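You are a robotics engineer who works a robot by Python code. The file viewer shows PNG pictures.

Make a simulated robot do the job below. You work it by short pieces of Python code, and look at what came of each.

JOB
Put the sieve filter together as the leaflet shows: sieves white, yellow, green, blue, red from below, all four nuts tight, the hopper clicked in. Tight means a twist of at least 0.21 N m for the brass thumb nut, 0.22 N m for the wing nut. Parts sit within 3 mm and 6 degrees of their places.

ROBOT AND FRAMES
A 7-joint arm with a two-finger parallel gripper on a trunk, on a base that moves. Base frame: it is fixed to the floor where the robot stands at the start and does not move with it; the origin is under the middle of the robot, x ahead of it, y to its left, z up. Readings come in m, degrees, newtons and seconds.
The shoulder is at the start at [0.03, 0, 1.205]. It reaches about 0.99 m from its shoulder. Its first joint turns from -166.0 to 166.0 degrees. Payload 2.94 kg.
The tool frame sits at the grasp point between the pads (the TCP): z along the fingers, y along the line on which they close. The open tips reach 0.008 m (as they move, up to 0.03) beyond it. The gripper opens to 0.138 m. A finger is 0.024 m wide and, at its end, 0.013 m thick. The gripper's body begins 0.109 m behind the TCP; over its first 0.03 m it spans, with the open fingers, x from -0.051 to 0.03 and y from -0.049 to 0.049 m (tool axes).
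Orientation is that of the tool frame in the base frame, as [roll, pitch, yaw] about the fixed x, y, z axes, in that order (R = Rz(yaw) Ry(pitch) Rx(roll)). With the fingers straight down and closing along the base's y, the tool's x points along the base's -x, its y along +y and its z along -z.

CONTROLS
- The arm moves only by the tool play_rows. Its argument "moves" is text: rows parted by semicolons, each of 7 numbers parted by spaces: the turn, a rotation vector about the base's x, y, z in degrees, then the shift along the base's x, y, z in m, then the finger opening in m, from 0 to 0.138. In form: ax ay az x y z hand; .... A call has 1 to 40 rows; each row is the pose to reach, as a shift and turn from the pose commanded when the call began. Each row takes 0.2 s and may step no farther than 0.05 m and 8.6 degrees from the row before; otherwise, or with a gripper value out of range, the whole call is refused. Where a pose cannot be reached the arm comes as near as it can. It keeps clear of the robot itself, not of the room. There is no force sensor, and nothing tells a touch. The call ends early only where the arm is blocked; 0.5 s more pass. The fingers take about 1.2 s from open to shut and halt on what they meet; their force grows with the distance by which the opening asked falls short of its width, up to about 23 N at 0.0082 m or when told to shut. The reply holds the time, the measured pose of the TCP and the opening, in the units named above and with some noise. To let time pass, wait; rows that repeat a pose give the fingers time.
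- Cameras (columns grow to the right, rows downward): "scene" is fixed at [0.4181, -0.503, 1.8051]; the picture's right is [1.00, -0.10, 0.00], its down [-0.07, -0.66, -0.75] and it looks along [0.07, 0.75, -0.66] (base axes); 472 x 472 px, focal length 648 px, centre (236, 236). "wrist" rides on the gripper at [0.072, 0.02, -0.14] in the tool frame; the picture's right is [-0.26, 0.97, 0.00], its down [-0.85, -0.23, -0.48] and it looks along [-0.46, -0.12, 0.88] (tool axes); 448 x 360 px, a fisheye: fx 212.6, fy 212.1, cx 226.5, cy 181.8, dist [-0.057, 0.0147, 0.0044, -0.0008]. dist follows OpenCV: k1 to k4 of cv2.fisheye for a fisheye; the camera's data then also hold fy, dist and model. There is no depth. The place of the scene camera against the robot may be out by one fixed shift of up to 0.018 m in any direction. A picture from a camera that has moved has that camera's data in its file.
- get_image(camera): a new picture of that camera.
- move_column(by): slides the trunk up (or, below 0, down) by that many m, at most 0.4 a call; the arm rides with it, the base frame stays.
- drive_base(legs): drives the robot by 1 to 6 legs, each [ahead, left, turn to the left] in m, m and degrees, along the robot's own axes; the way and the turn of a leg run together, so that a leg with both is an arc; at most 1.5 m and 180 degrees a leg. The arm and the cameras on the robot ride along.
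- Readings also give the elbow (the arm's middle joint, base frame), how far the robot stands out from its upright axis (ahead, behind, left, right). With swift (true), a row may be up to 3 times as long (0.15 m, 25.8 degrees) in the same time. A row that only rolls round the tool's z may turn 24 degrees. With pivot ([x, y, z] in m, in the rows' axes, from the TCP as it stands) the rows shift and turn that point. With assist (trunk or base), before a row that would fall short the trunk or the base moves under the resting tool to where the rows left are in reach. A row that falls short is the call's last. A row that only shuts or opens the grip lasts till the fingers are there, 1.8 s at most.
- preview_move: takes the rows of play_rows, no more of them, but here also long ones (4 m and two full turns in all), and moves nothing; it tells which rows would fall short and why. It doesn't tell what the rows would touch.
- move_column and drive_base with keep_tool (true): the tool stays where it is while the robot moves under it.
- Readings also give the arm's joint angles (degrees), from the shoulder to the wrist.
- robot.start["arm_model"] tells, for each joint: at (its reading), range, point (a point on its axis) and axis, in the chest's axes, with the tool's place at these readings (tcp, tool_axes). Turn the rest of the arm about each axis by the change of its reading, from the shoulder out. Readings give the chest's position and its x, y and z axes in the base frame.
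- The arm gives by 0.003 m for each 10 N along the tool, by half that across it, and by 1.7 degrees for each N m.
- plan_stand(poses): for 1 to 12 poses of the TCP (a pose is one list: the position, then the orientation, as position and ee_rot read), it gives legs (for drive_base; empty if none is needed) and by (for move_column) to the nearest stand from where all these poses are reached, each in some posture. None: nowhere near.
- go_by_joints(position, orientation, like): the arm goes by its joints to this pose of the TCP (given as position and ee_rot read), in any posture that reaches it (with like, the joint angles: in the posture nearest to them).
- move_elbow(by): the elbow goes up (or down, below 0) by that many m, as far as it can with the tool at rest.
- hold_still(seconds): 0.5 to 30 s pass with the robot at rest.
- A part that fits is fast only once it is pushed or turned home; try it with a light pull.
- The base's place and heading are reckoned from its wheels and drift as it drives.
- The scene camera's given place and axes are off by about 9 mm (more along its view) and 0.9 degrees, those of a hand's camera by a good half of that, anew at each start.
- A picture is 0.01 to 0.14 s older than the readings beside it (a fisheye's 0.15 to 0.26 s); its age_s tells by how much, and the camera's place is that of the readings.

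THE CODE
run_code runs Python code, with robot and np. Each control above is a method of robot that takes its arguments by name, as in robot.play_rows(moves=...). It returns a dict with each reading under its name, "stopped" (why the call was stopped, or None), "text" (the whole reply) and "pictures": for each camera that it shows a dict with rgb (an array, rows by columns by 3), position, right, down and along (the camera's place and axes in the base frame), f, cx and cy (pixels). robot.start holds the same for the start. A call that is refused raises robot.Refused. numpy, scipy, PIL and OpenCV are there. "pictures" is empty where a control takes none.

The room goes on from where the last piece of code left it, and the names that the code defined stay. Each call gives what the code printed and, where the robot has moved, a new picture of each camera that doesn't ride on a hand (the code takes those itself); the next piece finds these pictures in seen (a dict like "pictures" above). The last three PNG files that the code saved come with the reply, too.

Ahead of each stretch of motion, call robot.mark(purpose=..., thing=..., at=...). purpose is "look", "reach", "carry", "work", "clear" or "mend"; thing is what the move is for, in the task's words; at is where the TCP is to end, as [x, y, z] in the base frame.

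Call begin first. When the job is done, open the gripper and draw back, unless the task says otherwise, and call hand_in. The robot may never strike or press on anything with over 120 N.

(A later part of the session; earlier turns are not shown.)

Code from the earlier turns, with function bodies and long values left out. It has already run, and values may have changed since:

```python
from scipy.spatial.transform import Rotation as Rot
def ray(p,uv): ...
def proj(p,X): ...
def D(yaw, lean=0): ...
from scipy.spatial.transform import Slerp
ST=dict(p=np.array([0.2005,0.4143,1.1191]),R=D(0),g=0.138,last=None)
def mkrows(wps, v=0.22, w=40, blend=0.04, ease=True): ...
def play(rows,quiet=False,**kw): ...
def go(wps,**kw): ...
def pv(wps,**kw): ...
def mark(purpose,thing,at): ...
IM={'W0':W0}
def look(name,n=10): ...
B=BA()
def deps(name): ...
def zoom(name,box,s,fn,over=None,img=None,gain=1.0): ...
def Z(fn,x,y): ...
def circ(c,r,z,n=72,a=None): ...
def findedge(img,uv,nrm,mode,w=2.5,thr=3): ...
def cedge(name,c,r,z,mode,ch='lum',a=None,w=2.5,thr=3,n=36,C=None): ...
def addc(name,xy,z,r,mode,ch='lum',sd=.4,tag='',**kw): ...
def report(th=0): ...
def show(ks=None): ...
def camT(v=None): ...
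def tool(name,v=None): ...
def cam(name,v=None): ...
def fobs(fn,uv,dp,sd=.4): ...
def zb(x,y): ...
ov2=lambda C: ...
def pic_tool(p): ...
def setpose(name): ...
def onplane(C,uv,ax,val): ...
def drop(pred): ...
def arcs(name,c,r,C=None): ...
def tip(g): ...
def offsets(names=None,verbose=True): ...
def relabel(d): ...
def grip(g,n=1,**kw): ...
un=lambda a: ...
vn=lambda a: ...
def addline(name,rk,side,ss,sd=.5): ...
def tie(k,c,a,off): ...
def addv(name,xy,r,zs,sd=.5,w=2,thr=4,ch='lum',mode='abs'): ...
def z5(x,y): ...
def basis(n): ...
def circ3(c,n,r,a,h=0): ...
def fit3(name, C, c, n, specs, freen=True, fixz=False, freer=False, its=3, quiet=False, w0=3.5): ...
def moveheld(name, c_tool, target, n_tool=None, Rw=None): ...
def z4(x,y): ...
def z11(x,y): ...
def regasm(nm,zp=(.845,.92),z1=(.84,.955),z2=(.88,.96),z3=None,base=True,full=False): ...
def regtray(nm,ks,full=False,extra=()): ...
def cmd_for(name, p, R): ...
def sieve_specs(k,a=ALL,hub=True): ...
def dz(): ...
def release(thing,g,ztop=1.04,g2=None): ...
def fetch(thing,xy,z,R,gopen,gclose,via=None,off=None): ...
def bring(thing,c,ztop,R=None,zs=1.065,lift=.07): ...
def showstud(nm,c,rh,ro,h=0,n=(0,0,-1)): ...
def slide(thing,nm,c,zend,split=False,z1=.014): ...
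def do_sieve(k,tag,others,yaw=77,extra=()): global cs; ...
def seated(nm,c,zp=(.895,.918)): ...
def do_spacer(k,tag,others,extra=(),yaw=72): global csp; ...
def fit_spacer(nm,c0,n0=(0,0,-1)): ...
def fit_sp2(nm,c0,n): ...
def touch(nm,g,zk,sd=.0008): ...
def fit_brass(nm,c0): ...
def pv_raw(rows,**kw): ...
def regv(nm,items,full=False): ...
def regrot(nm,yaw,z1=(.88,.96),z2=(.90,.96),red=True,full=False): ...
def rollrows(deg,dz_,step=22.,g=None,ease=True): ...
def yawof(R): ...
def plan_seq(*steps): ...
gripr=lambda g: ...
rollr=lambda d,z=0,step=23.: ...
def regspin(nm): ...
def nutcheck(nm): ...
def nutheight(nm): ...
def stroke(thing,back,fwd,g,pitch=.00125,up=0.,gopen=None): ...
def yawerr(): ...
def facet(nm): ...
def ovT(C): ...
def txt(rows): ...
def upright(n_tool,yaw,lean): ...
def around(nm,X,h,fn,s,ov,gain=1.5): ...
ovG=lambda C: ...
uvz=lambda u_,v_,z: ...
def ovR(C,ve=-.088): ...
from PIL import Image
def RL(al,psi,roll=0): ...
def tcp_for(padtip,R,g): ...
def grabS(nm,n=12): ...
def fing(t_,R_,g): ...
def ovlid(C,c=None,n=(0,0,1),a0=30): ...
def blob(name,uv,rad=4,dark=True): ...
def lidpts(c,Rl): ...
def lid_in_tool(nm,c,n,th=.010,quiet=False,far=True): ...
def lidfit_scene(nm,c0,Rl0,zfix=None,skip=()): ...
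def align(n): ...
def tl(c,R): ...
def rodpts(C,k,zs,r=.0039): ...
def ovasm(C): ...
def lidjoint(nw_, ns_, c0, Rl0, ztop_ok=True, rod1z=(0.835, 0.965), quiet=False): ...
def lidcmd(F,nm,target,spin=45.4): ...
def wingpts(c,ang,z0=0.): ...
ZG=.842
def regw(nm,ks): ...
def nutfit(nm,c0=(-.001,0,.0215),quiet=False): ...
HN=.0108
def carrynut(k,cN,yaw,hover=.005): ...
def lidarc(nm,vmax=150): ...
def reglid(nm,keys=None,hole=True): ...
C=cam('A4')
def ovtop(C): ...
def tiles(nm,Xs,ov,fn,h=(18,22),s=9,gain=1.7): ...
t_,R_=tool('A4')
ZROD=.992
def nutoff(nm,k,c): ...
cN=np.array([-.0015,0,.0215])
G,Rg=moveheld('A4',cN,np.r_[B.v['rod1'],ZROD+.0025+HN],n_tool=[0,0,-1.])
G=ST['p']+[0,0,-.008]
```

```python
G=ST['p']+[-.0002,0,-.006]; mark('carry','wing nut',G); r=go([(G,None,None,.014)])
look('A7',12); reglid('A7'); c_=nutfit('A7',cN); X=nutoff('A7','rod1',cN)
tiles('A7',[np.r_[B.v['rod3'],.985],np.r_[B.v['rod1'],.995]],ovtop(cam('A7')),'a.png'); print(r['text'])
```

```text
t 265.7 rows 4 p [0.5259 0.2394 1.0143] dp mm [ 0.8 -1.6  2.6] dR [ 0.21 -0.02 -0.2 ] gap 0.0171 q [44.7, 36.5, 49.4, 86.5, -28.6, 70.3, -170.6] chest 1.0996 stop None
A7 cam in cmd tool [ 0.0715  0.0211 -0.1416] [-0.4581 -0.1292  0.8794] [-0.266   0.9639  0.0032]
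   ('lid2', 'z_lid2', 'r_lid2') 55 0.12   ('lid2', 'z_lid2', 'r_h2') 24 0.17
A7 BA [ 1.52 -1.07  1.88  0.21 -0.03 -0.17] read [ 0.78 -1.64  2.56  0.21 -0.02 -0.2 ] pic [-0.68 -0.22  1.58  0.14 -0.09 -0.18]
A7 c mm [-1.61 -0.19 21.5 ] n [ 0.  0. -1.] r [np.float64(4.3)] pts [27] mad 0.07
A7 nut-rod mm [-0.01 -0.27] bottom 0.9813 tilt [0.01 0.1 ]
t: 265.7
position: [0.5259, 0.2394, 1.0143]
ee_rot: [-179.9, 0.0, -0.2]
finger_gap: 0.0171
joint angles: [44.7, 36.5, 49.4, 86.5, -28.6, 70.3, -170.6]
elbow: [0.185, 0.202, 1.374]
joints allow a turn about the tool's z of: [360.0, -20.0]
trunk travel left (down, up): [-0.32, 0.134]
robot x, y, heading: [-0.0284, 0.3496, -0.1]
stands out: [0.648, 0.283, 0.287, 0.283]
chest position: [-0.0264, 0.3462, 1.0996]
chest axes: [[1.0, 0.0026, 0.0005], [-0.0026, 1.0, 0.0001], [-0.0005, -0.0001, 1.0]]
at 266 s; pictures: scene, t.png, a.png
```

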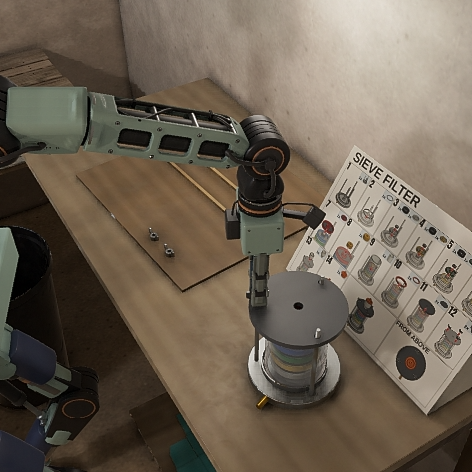

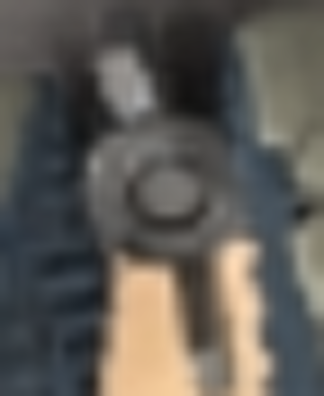

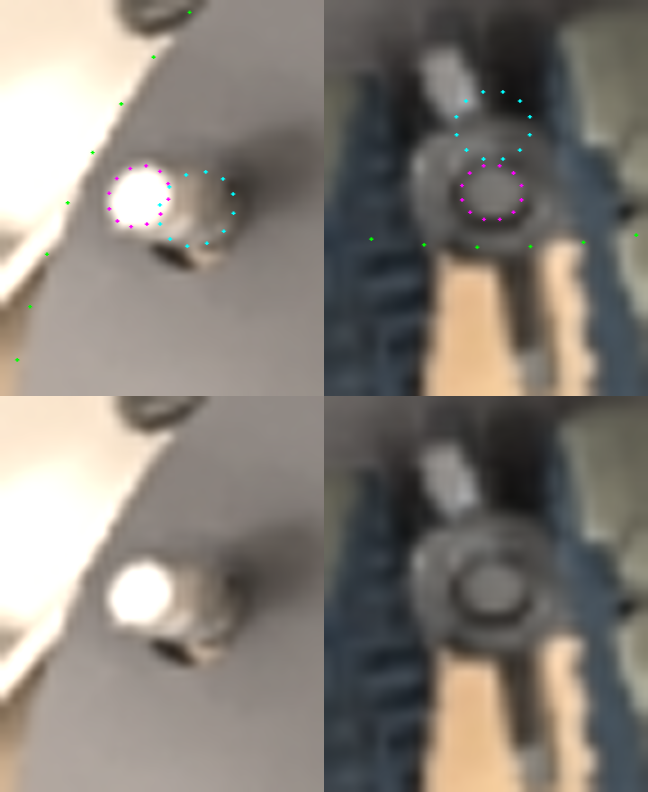

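```python
def rollabout(deg,dz_,c0,c1=None,step=23.,g=None):
    c0=np.r_[c0[:2],0.]; c1=c0 if c1 is None else np.r_[c1[:2],0.]
    N=int(np.ceil(abs(deg)/step))+1; w=np.ones(N)
    if N>3: w[0]=w[-1]=.5
    f=np.cumsum(w)/w.sum(); ax=ST['R'].apply([0,0,1.]); X=ST['p']+ST['R'].apply(c0); out=[]
    for a in f:
        R=Rot.from_rotvec(ax*np.radians(deg*a))*ST['R']; out.append((X+ax*dz_*a-R.apply(c0+(c1-c0)*a),R,ST['g'] if g is None else g))
    return out
mark('work','wing nut',ST['p']+[0,0,-.0006])
try:
    r=play(rollabout(335,.0006,cN))
except robot.Refused as e: print('refused',e)
print(yawerr(),r['joint angles'],r['chest axes'])
look('A8',12); reglid('A8',hole=False); c_=nutfit('A8',cN); X=nutoff('A8','rod1',cN)
zoom('A8',(110,20,350,230),4,'a.png',ovtop(cam('A8')),gain=1.4)
```

```text
t 269.3 rows 16 p [0.5267 0.2405 1.0127] dp mm [ 1.7 -1.2  1.6] dR [-0.07  0.12  0.1 ] gap 0.0171 q [-3.0, 29.6, -20.6, 86.6, 10.8, 65.9, 135.5] chest 1.0996 stop None
[0.1  0.24] [-3.0, 29.6, -20.6, 86.6, 10.8, 65.9, 135.5] [[1.0, 0.0027, 0.0003], [-0.0027, 1.0, 0.0001], [-0.0003, -0.0001, 1.0]]
A8 cam in cmd tool [ 0.0731  0.0191 -0.141 ] [-0.4611 -0.1237  0.8787] [-0.259   0.9659  0.0001]
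   ('lid2', 'z_lid2', 'r_lid2') 54 0.16
A8 BA [ 2.71  2.96  1.31  0.15 -0.08  0.4 ] read [ 1.72 -1.17  1.56 -0.07  0.12  0.1 ] pic [ 0.04  0.97  1.06 -0.02  0.04  0.24]
A8 c mm [-1.96 -0.32 21.5 ] n [ 0.  0. -1.] r [np.float64(4.3)] pts [30] mad 0.19
A8 nut-rod mm [1.21 3.72] bottom 0.9801 tilt [0.06 0.05]
at 269 s; pictures: scene, a.png
```

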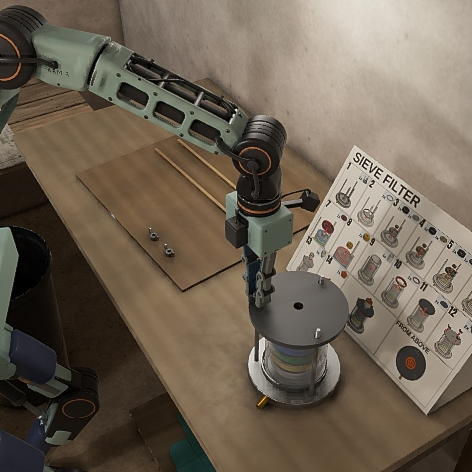

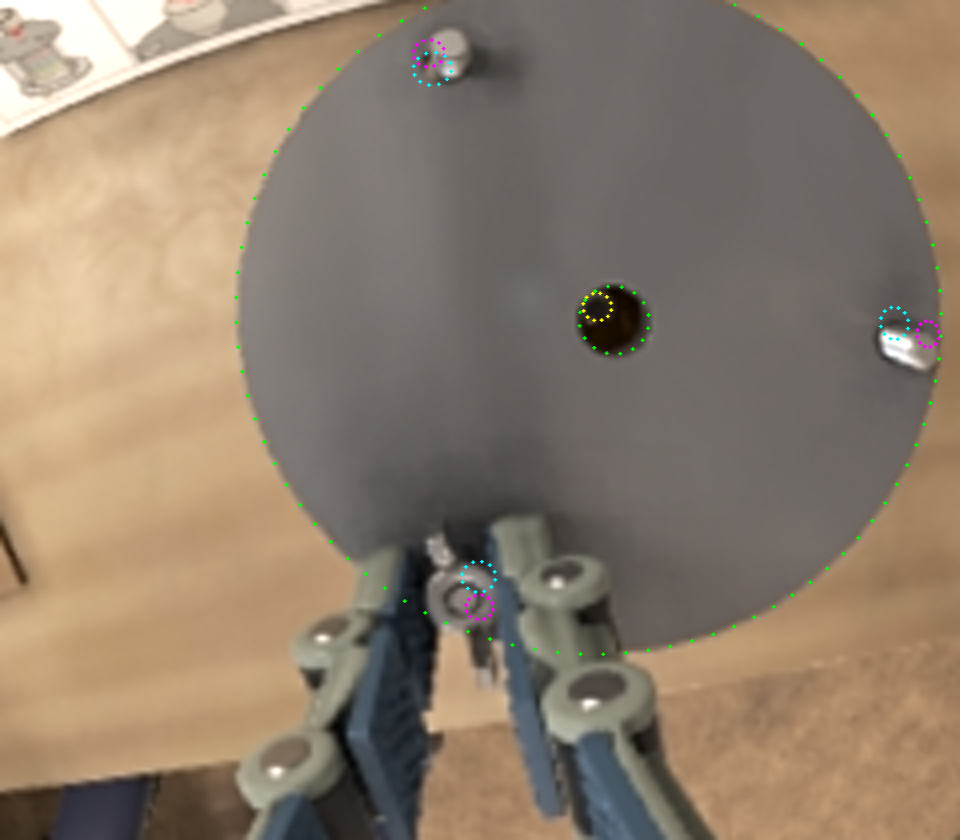

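```python
cN=np.array([-.0017,0,.0215]); PIT=.00125; GO=.046; GC=.010
def wback(back,c0=(0,0),up=0.):
    return [gripr(GO),lambda:rollabout(-back,-up,np.array(c0,float),np.zeros(2)),gripr(GC)]
def wfwd(fwd,c0=(0,0)): return [lambda:rollabout(fwd,PIT*fwd/360,np.array(c0,float))]
def wrun(steps):
    rows=plan_seq(*steps); mark('work','wing nut',rows[-1][0]); r=play(rows); print('   yaw',round(yawof(ST['R']),1),'yawerr',yawerr(),'gap',r['finger_gap'],'chest tilt',r['chest axes'][0][2]); return r
r=wrun(wfwd(33,cN[:2])+wback(358,cN[:2],up=.0012))
look('A9',8); c_=nutfit('A9',np.array([0,0,.0215])); zoom('A9',(170,110,280,230),7,'a.png',gain=1.5)
if abs(r['finger_gap']-.0171)<.002:
    r=wrun(wfwd(358)); look('A10',8); c_=nutfit('A10',np.array([0,0,.0215])); zoom('A10',(170,110,280,230),7,'b.png',gain=1.5)
```

```text
t 275.5 rows 22 p [0.5254 0.2415 1.0108] dp mm [ 2.   0.5 -1.4] dR [-0.29  0.05 -0.4 ] gap 0.0169 q [42.6, 35.1, 45.9, 87.0, -26.5, 69.2, -161.8] chest 1.0986 stop None
   yaw 170.0 yawerr [-0.4  -0.33] gap 0.0169 chest tilt 0.0
A9 cam in cmd tool [ 0.073   0.0198 -0.1395] [-0.458  -0.1258  0.88  ] [-0.2685  0.9633 -0.002 ]
A9 c mm [-1.33 -0.28 21.5 ] n [ 0.  0. -1.] r [np.float64(4.3)] pts [19] mad 0.12
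t 279.3 rows 17 p [0.5243 0.2403 1.0097] dp mm [ 0.9 -0.7 -1.3] dR [ 0.16 -0.33 -0.3 ] gap 0.016 q [-7.0, 30.1, -26.6, 87.4, 14.4, 65.7, 166.0] chest 1.0989 stop None
   yaw 172.0 yawerr [-0.3  -0.11] gap 0.016 chest tilt 0.0
A10 cam in cmd tool [ 0.0724  0.0213 -0.1393] [-0.4565 -0.1293  0.8803] [-0.2649  0.9643  0.0043]
A10 c mm [-1.42 -0.58 21.5 ] n [ 0.  0. -1.] r [np.float64(4.3)] pts [20] mad 0.2
at 279 s; pictures: scene, a.png, b.png
```

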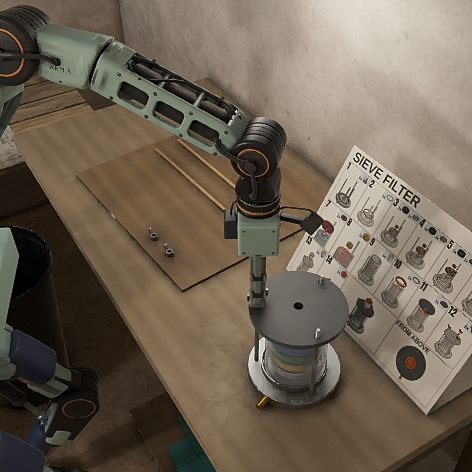

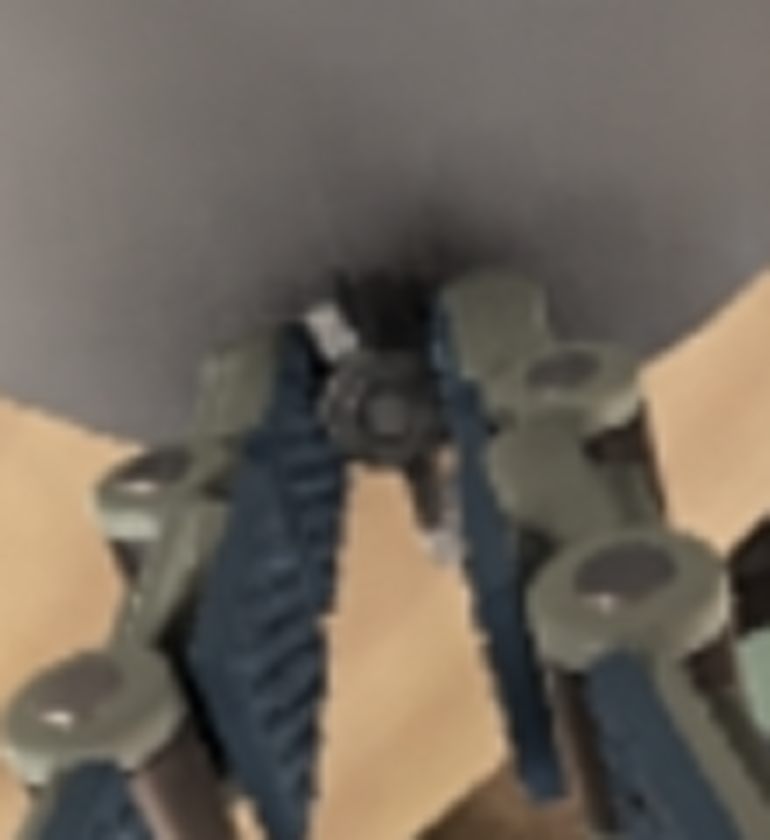

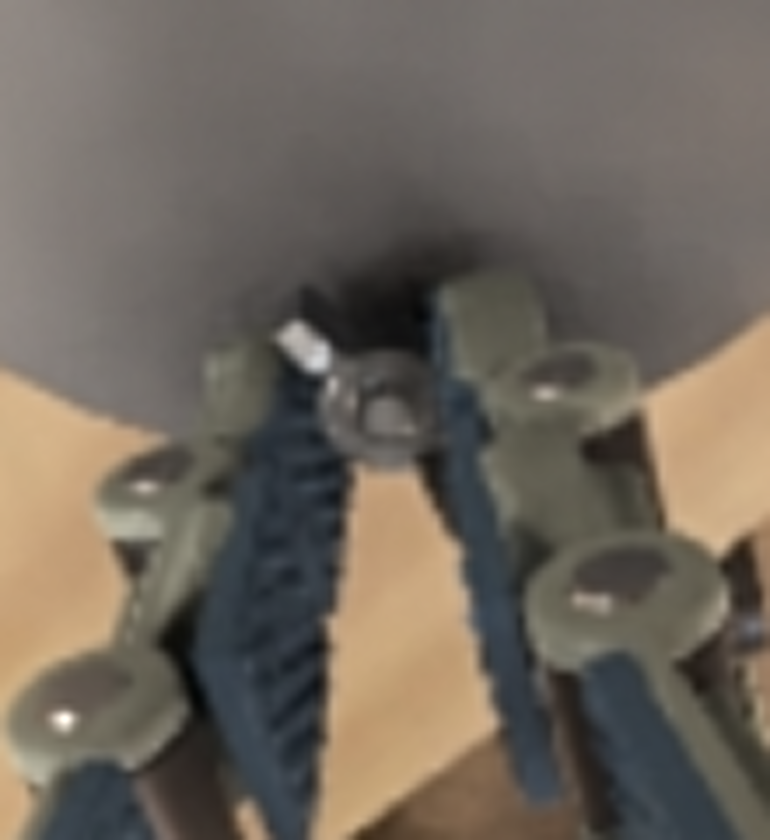

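```python
r=wrun(wback(358,up=.0012)+wfwd(358))
look('A11',8); zoom('A11',(170,110,280,230),7,'a.png',gain=1.5); grabS('SA11'); zoom('SA11',(235,255,355,360),8,'b.png',gain=1.3)
```

```text
t 288.1 rows 36 p [0.5238 0.2393 1.0094] dp mm [ 0.4 -1.7 -1.5] dR [ 0.01 -0.01 -0.4 ] gap 0.016 q [-7.9, 30.2, -27.6, 87.6, 14.8, 65.7, 166.0] chest 1.0991 stop None
   yaw 172.0 yawerr [-0.4  -0.37] gap 0.016 chest tilt 0.0
A11 cam in cmd tool [ 0.0716  0.0208 -0.1395] [-0.4565 -0.1285  0.8803] [-0.2693  0.963   0.0011]
at 288 s; pictures: scene, a.png, b.png
```

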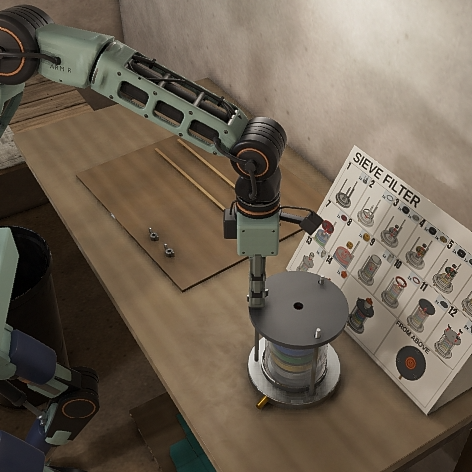

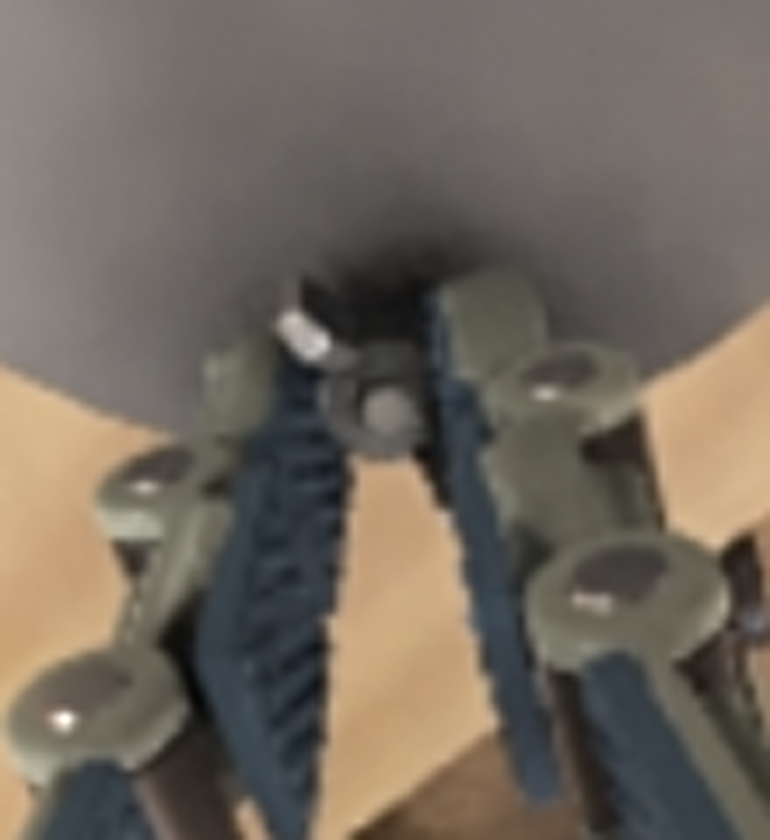

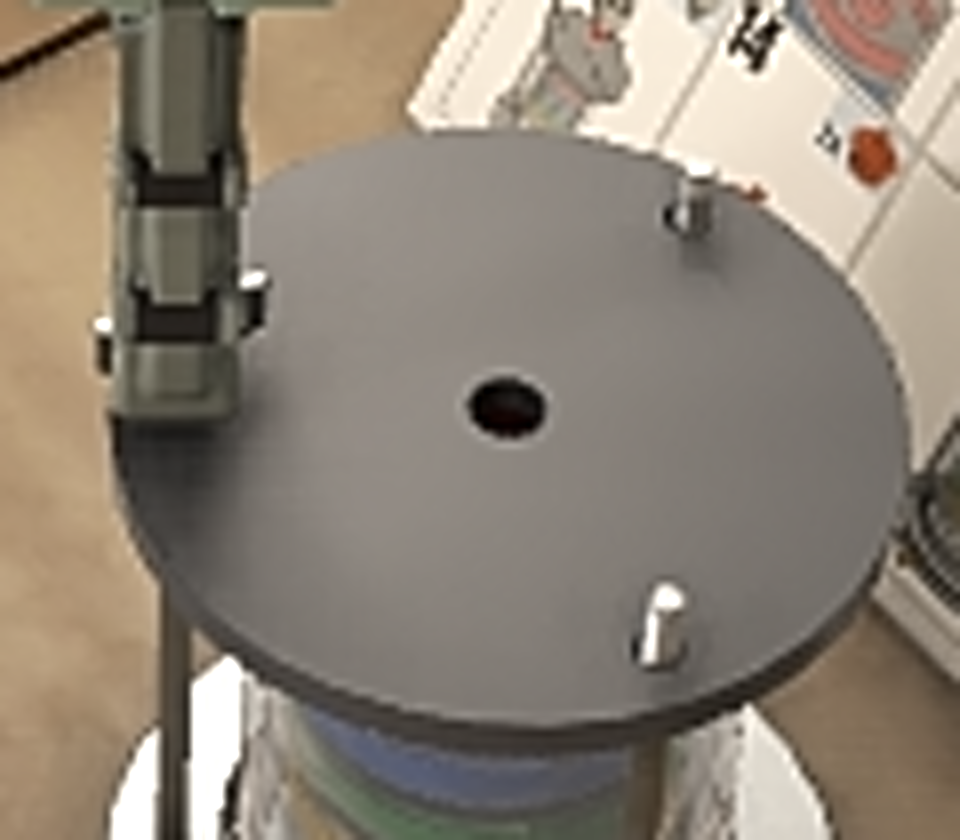

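```python
def lag():
    e=yawerr(); return float(np.mean(e))
LOG=[]
def wstep(deg):
    n=int(np.ceil(deg/23.)); ax=ST['R'].apply([0,0,1.])
    rows=[(ST['p']+ax*PIT*deg/360*a,Rot.from_rotvec(ax*np.radians(deg*a))*ST['R'],ST['g']) for a in np.arange(1,n+1)/n]
    mark('work','wing nut',rows[-1][0]); r=play(rows,quiet=True); e=yawerr(); LOG.append((round(yawof(ST['R']),1),e.tolist(),r['finger_gap'],r['joint angles'][6],round(dz(),1))); print(LOG[-1]); return float(e.mean()),r
r=wrun(wback(358,up=.0012)+wfwd(128)); done=128
e=lag()
while e<-.05 and done<358 and abs(r['finger_gap']-.016)<.0006:
    e,r=wstep(46); done+=46
print(done)
look('A12',8); zoom('A12',(170,110,280,230),7,'a.png',gain=1.5); grabS('SA12'); zoom('SA12',(235,255,355,360),8,'b.png',gain=1.3)
```

```text
t 294.9 rows 26 p [0.5258 0.2415 1.012 ] dp mm [2.4 0.5 0.3] dR [ 0.03 -0.09 -0.3 ] gap 0.0157 q [24.5, 29.0, 18.1, 87.0, -9.5, 65.3, -46.1] chest 1.0986 stop None
   yaw 42.0 yawerr [-0.3  -0.33] gap 0.0157 chest tilt -0.0004
(np.float64(-4.0), [-0.5, -0.51], 0.0159, -2.9, np.float64(-0.7))
(np.float64(-50.0), [-0.4, -0.4], 0.0159, 39.5, np.float64(-0.4))
(np.float64(-96.0), [-0.4, -0.34], 0.0159, 81.6, np.float64(-2.3))
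(np.float64(-142.0), [-0.7, -0.5], 0.0159, 124.1, np.float64(-1.0))
(np.float64(172.0), [-0.5, -0.45], 0.0159, 165.8, np.float64(-0.2))
358
A12 cam in cmd tool [ 0.0726  0.0215 -0.1391] [-0.4597 -0.1323  0.8782] [-0.2705  0.9627  0.0034]
at 299 s; pictures: scene, a.png, b.png
```

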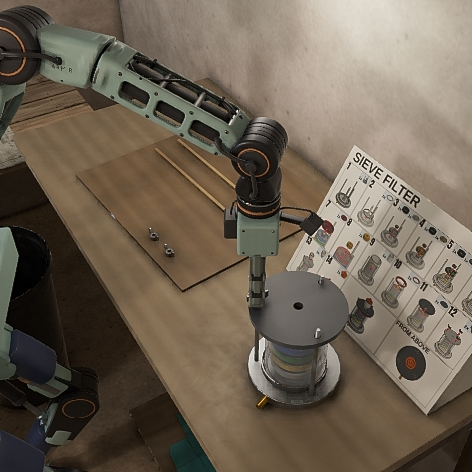

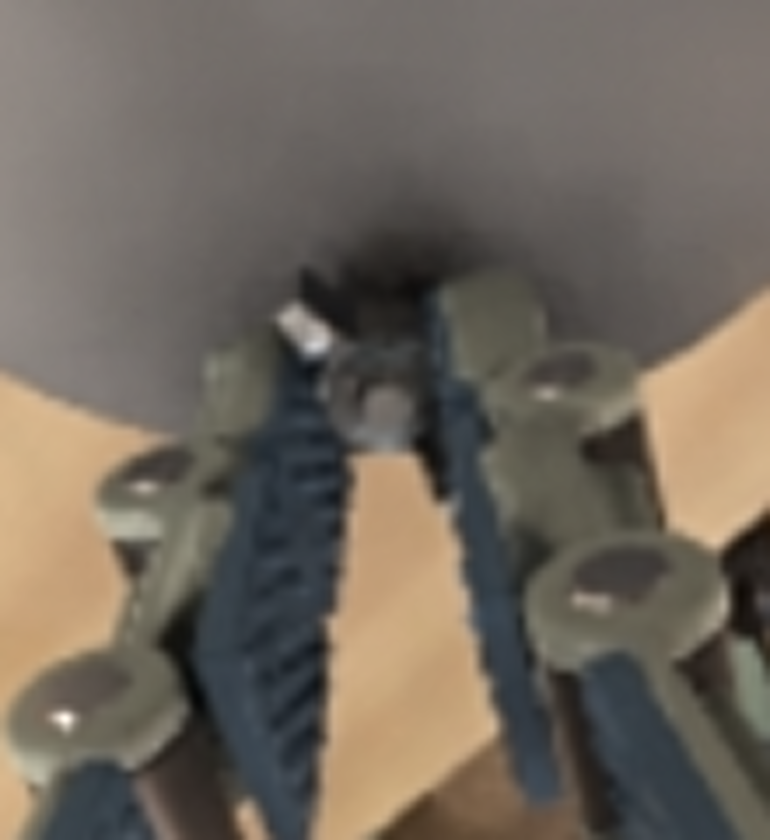

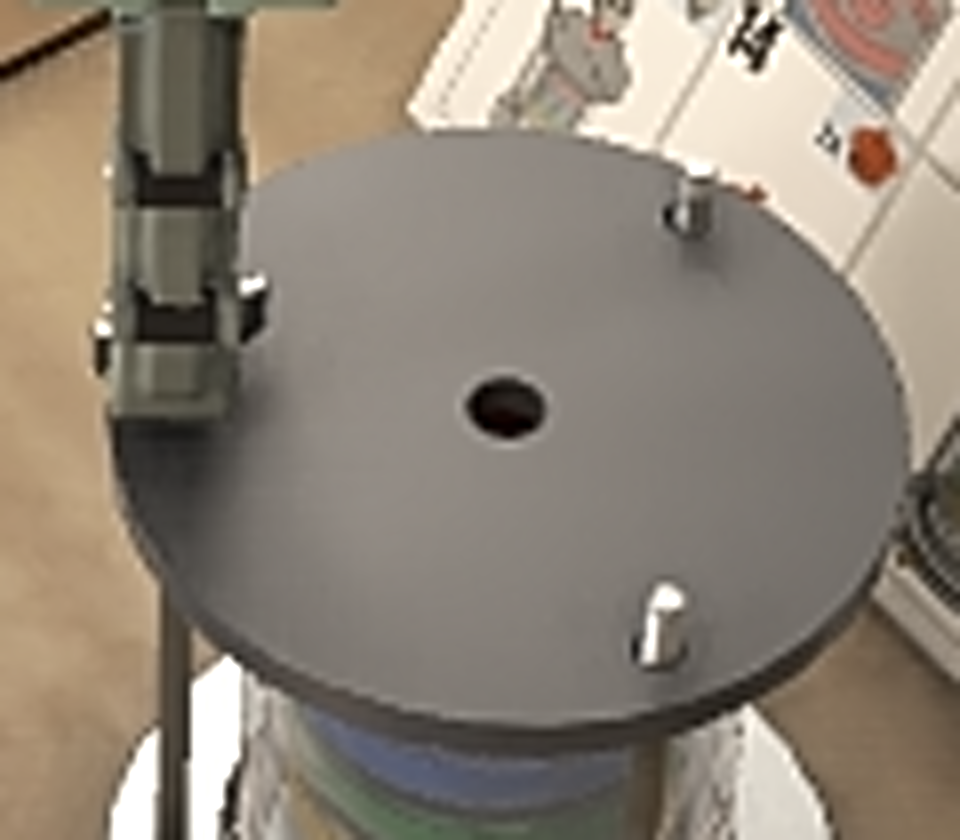

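```python
def wingz(ns,nw,k,ang):
    Cs=cam(ns); out=[]
    e=np.array([np.cos(np.radians(ang)),np.sin(np.radians(ang))]); X=np.r_[B.v[k]+e*.0156,.997]
    u=blob(ns,proj(Cs,X)[0],3,dark=False); d=ray(Cs,u[None])[0]; s=(X[1]-Cs['position'][1])/d[1]; P=Cs['position']+d*s
    print(ns,'scene tip',u.round(2),P.round(4),'model',X.round(4))
for ns,nw,yw in(('SA11','A11',172),('SA12','A12',172)): wingz(ns,nw,'rod1',yw-180+22.5)
# the same measure on the nuts still on the tray, and the lid's top by its centre hole
Cs=cam('SA12'); u=blob('SA12',proj(Cs,np.r_[B.v['lid2'],.976])[0],7); d=ray(Cs,u[None])[0]; print('lid top by hole',Cs['position']+d*(B.v['lid2'][1]-Cs['position'][1])/d[1])
CT=camT()
for nm in('A3','A7','A9','A10','A11','A12'):
    d0={'A3':0,'A7':0,'A9':12,'A10':22.5,'A11':22.5,'A12':22.5}[nm]; X=np.array([-.001+.0156*np.cos(np.radians(d0)),-.0156*np.sin(np.radians(d0)),.0125])
    u=blob(nm,proj(CT,X)[0],4,dark=False); print(nm,u.round(2))
tiles('A12',[np.r_[B.v['rod1'],.99]],None,'a.png',h=(20,22),s=12,gain=2)
```

```text
SA11 scene tip [266.   289.39] [0.5405 0.2442 0.9984] model [0.5403 0.2442 0.997 ]
SA12 scene tip [266.05 290.02] [0.5406 0.2442 0.9968] model [0.5403 0.2442 0.997 ]
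lid top by hole [0.591  0.2229 0.9752]
A3 [220.02 155.99]
A7 [220.64 156.92]
A9 [216.88 156.93]
A10 [213.53 159.4 ]
A11 [213.27 157.79]
A12 [213.79 157.18]
at 299 s; pictures: t.png, a.png
```

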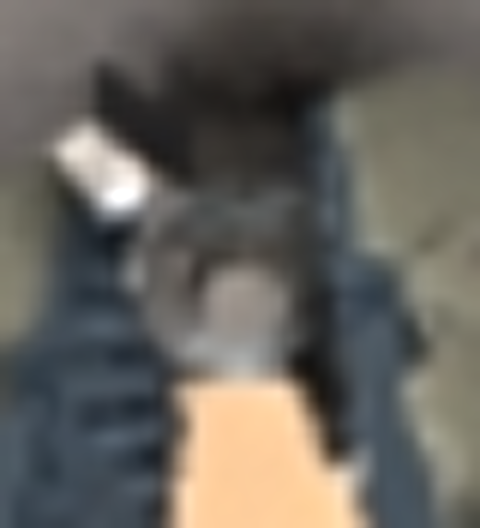

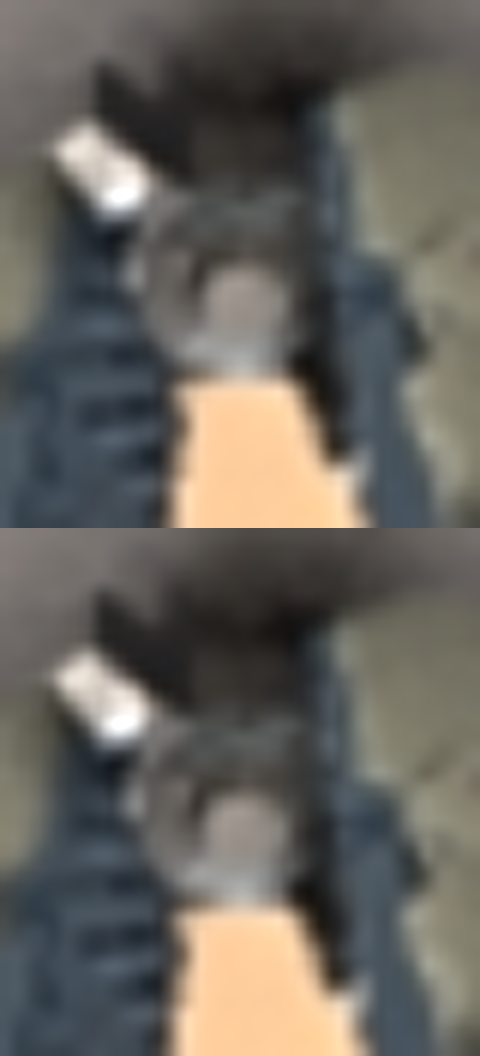

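```python
r=wrun(wback(358,up=.0012)+wfwd(59)); done=59
e=lag()
while e<-.1 and done<358 and abs(r['finger_gap']-.016)<.0006:
    d_=min(69,358-done); e,r=wstep(d_); done+=d_
print(done)
look('A13',8); zoom('A13',(170,110,280,230),7,'a.png',gain=1.5); grabS('SA13'); zoom('SA13',(235,255,355,360),8,'b.png',gain=1.3)
```

```text
t 305.4 rows 23 p [0.5247 0.2401 1.0114] dp mm [ 1.3 -0.9 -0.5] dR [ 0.05 -0.15 -0.1 ] gap 0.0159 q [34.6, 31.3, 32.7, 87.2, -17.9, 66.6, -109.2] chest 1.0994 stop None
   yaw 111.0 yawerr [-0.1  -0.18] gap 0.0159 chest tilt 0.0
(np.float64(42.0), [0.3, 0.31], 0.0169, -45.7, np.float64(-0.5))
128
A13 cam in cmd tool [ 0.0719  0.0192 -0.14  ] [-0.4572 -0.127   0.8803] [-0.2577  0.9662  0.0056]
at 307 s; pictures: scene, a.png, b.png
```

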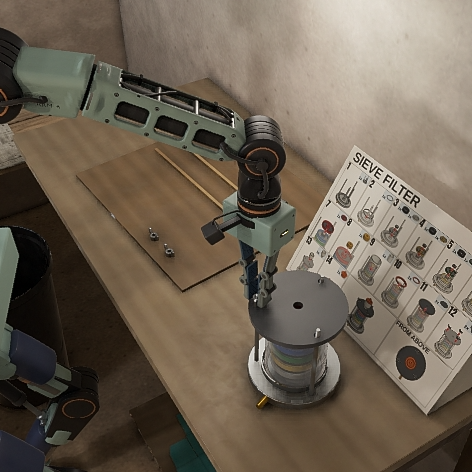

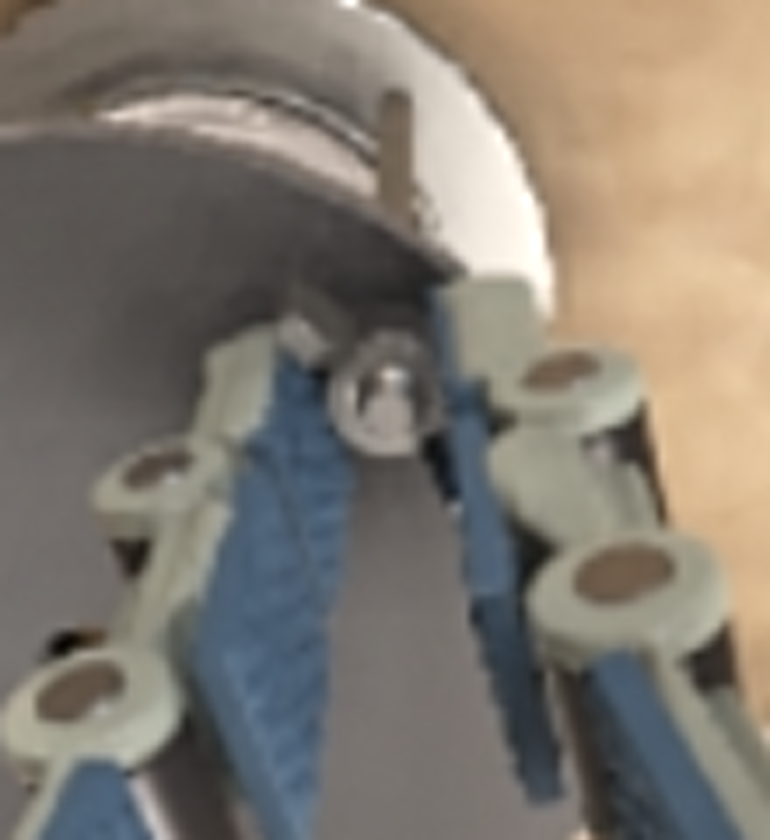

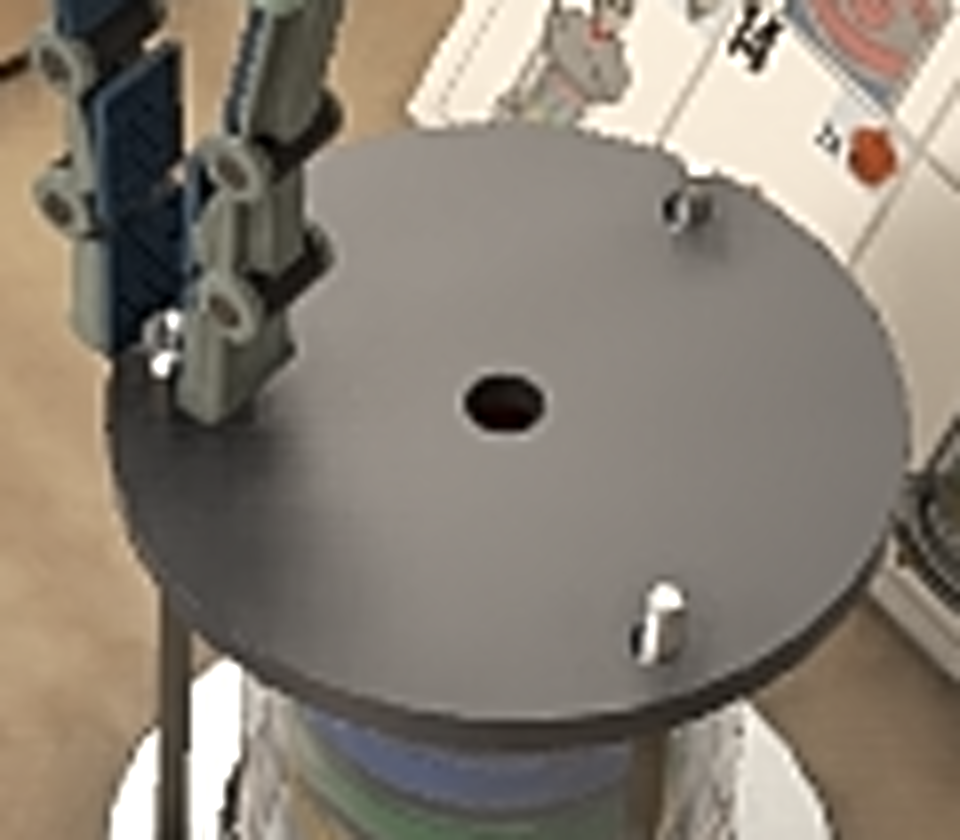

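```python
def wrelease(thing='wing nut',z=1.055):
    top=np.r_[ST['p'][:2],z]; mark('clear',thing,top)
    return play(plan_seq(gripr(.04),lambda:mkrows([(ST['p']+[0,0,.015],None,None,.1),(top,None,None,.2)],blend=0)))
def wfetch(k,yaw=100):
    R=D(yaw); G=np.r_[B.v[k],ZG+.0008]-[.0008,.0005,0]; a=ST['p']; d=G-a; s=Slerp([0,1],Rot.concatenate([ST['R'],R]))
    wp=[(a+d*[.35,.35,0],s(.35),None),(np.r_[(a+d*.9)[:2],.95],R,.036),(G+[0,0,.05],R,.036,.2),(G+[0,0,.012],R,.036,.13),(G,R,.036,.05)]; bl=[.07,.05,.02,0]
    if not pv(wp,blend=bl): raise RuntimeError('reach')
    mark('reach','wing nut',G); return go(wp,blend=bl,v=.24)
r=wrelease(); look('A14',8); grabS('SA14'); zoom('SA14',(235,255,355,360),8,'b.png',gain=1.3)
r=wfetch('w2'); look('B1',10); regw('B1',['w2']); t_,R_=tool('B1'); cB=(np.r_[B.v['w2'],.8202]-t_)@R_; print('nut in tool',(cB*1e3).round(1))
zoom('B1',(170,90,280,210),8,'a.png',gain=1.3)
```

```text
t 308.3 rows 3 p [0.5245 0.2403 1.055 ] dp mm [ 1.1 -0.7  0. ] dR [-0.26 -0.21 -0.2 ] gap 0.04 q [25.5, 26.9, 20.0, 83.1, -9.8, 71.4, -46.0] chest 1.0995 stop None
A14 cam in cmd tool [ 0.0713  0.0212 -0.1412] [-0.4574 -0.1341  0.8792] [-0.2697  0.963   0.0065]
13 every row is in reach
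t 311.3 rows 13 p [0.3746 0.5477 0.8422] dp mm [ 0.7 -0.2 -0.6] dR [ 0.1   0.02 -0.1 ] gap 0.0368 q [-4.2, 33.2, 28.7, 118.6, -27.3, 34.6, -48.0] chest 1.0995 stop None
B1 cam in cmd tool [ 0.0728  0.0193 -0.1387] [-0.4614 -0.1264  0.8781] [-0.264   0.9646  0.0002]
   ('w2', 'z_wing') 20 0.11
B1 BA [ 1.1  -0.17 -0.88  0.1   0.   -0.08] read [ 0.75 -0.24 -0.6   0.1   0.02 -0.1 ] pic [ 1.14  0.13 -1.16  0.1  -0.   -0.06]
nut in tool [-0.7  0.2 21.7]
at 311 s; pictures: scene, b.png, a.png
```

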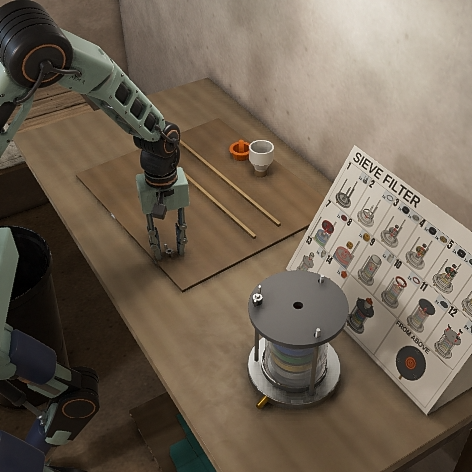

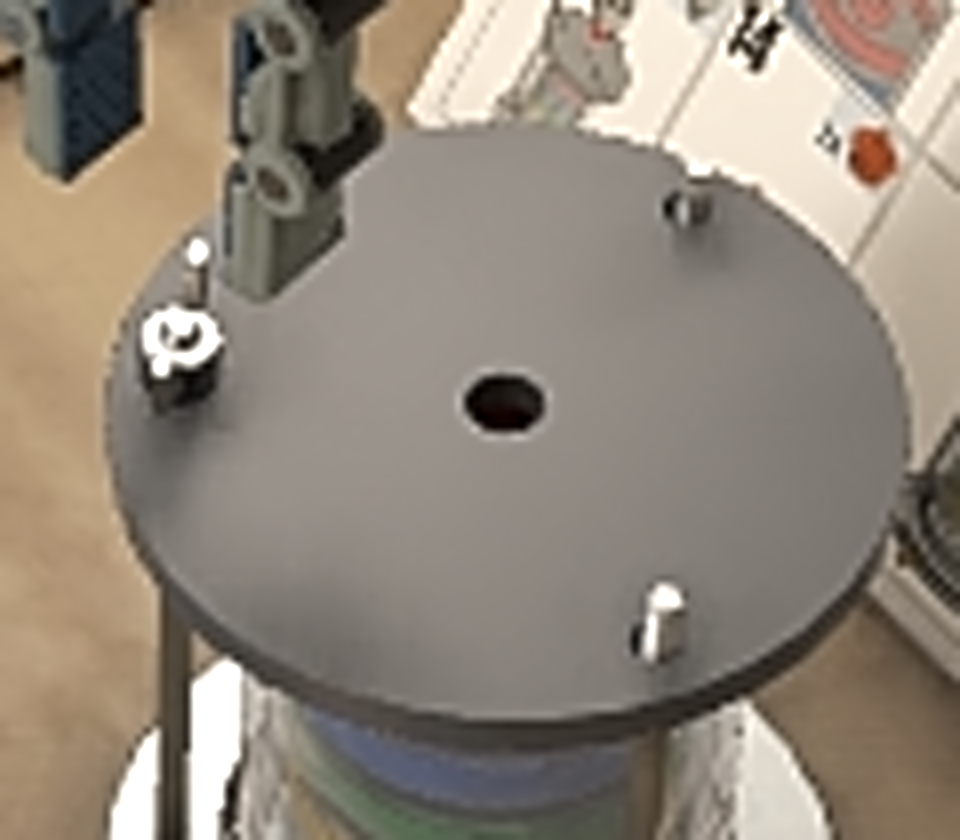

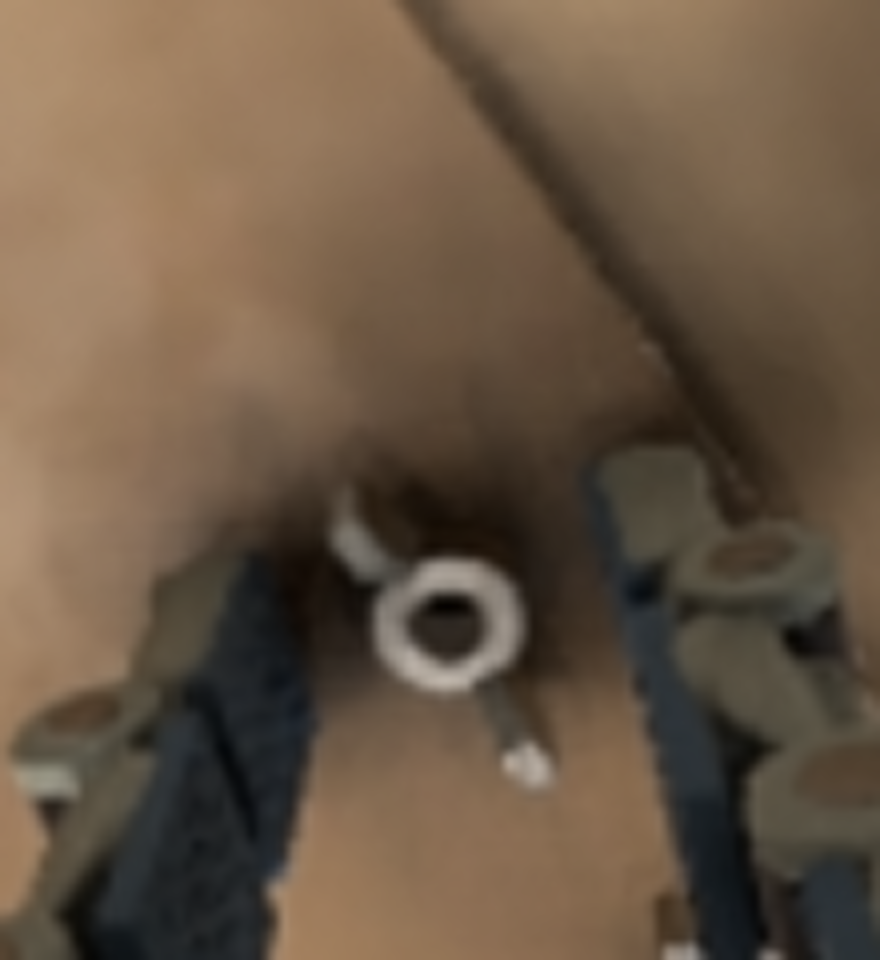

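```python
r=grip(GC); look('B2',8); cN=nutfit('B2',cB)
OFA=np.array([.001,-.0005,.0008])
if .014<r['finger_gap']<.018:
    r=carrynut('rod2',cN,164)
    look('B3',12); reglid('B3'); c_=nutfit('B3',cN); X=nutoff('B3','rod2',c_); C=cam('B3')
    zoom('B3',(60,0,360,230),4,'a.png',ovtop(C)+ovasm(C)[:4],gain=1.3)
    tiles('B3',[np.r_[B.v['rod3'],.985],np.r_[B.v['rod1'],.985],np.r_[B.v['asm'],.97],np.r_[B.v['rod2'],.99]],ovtop(C),'b.png')
```

```text
t 312.3 rows 1 p [0.3747 0.5478 0.8422] dp mm [ 0.8 -0.1 -0.6] dR [ 0.1   0.02 -0.1 ] gap 0.016 q [-4.2, 33.2, 28.7, 118.6, -27.3, 34.6, -47.9] chest 1.0995 stop None
B2 cam in cmd tool [ 0.0728  0.0193 -0.1387] [-0.4615 -0.1267  0.878 ] [-0.2639  0.9646  0.0004]
B2 c mm [-0.86  0.   21.72] n [ 0.  0. -1.] r [np.float64(4.3)] pts [28] mad 0.17
18 every row is in reach
t 316.1 rows 17 p [0.6101 0.1557 1.0283] dp mm [ 0.3 -1.  -0.4] dR [ 0.  -0.  -0.5] gap 0.016 q [34.7, 51.0, 39.7, 52.9, -29.9, 84.3, -167.3] chest 1.0991 stop None
B3 cam in cmd tool [ 0.0726  0.0193 -0.1383] [-0.4594 -0.1274  0.879 ] [-0.2692  0.963  -0.0011]
   ('lid2', 'z_lid2', 'r_lid2') 33 0.39   ('lid2', 'z_lid2', 'r_h2') 16 0.41
B3 BA [ 0.64  0.6  -1.76 -0.06 -0.06 -0.46] read [ 0.26 -1.   -0.42  0.   -0.   -0.5 ] pic [ 0.52  1.14 -1.72 -0.07  0.04 -0.37]
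B3 c mm [-1.3  -0.14 21.72] n [ 0.  0. -1.] r [np.float64(4.3)] pts [22] mad 0.22
B3 nut-rod mm [-0.71  1.34] bottom 0.9944 tilt [ 0.06 -0.06]
at 316 s; pictures: scene, a.png, t.png, b.png
```

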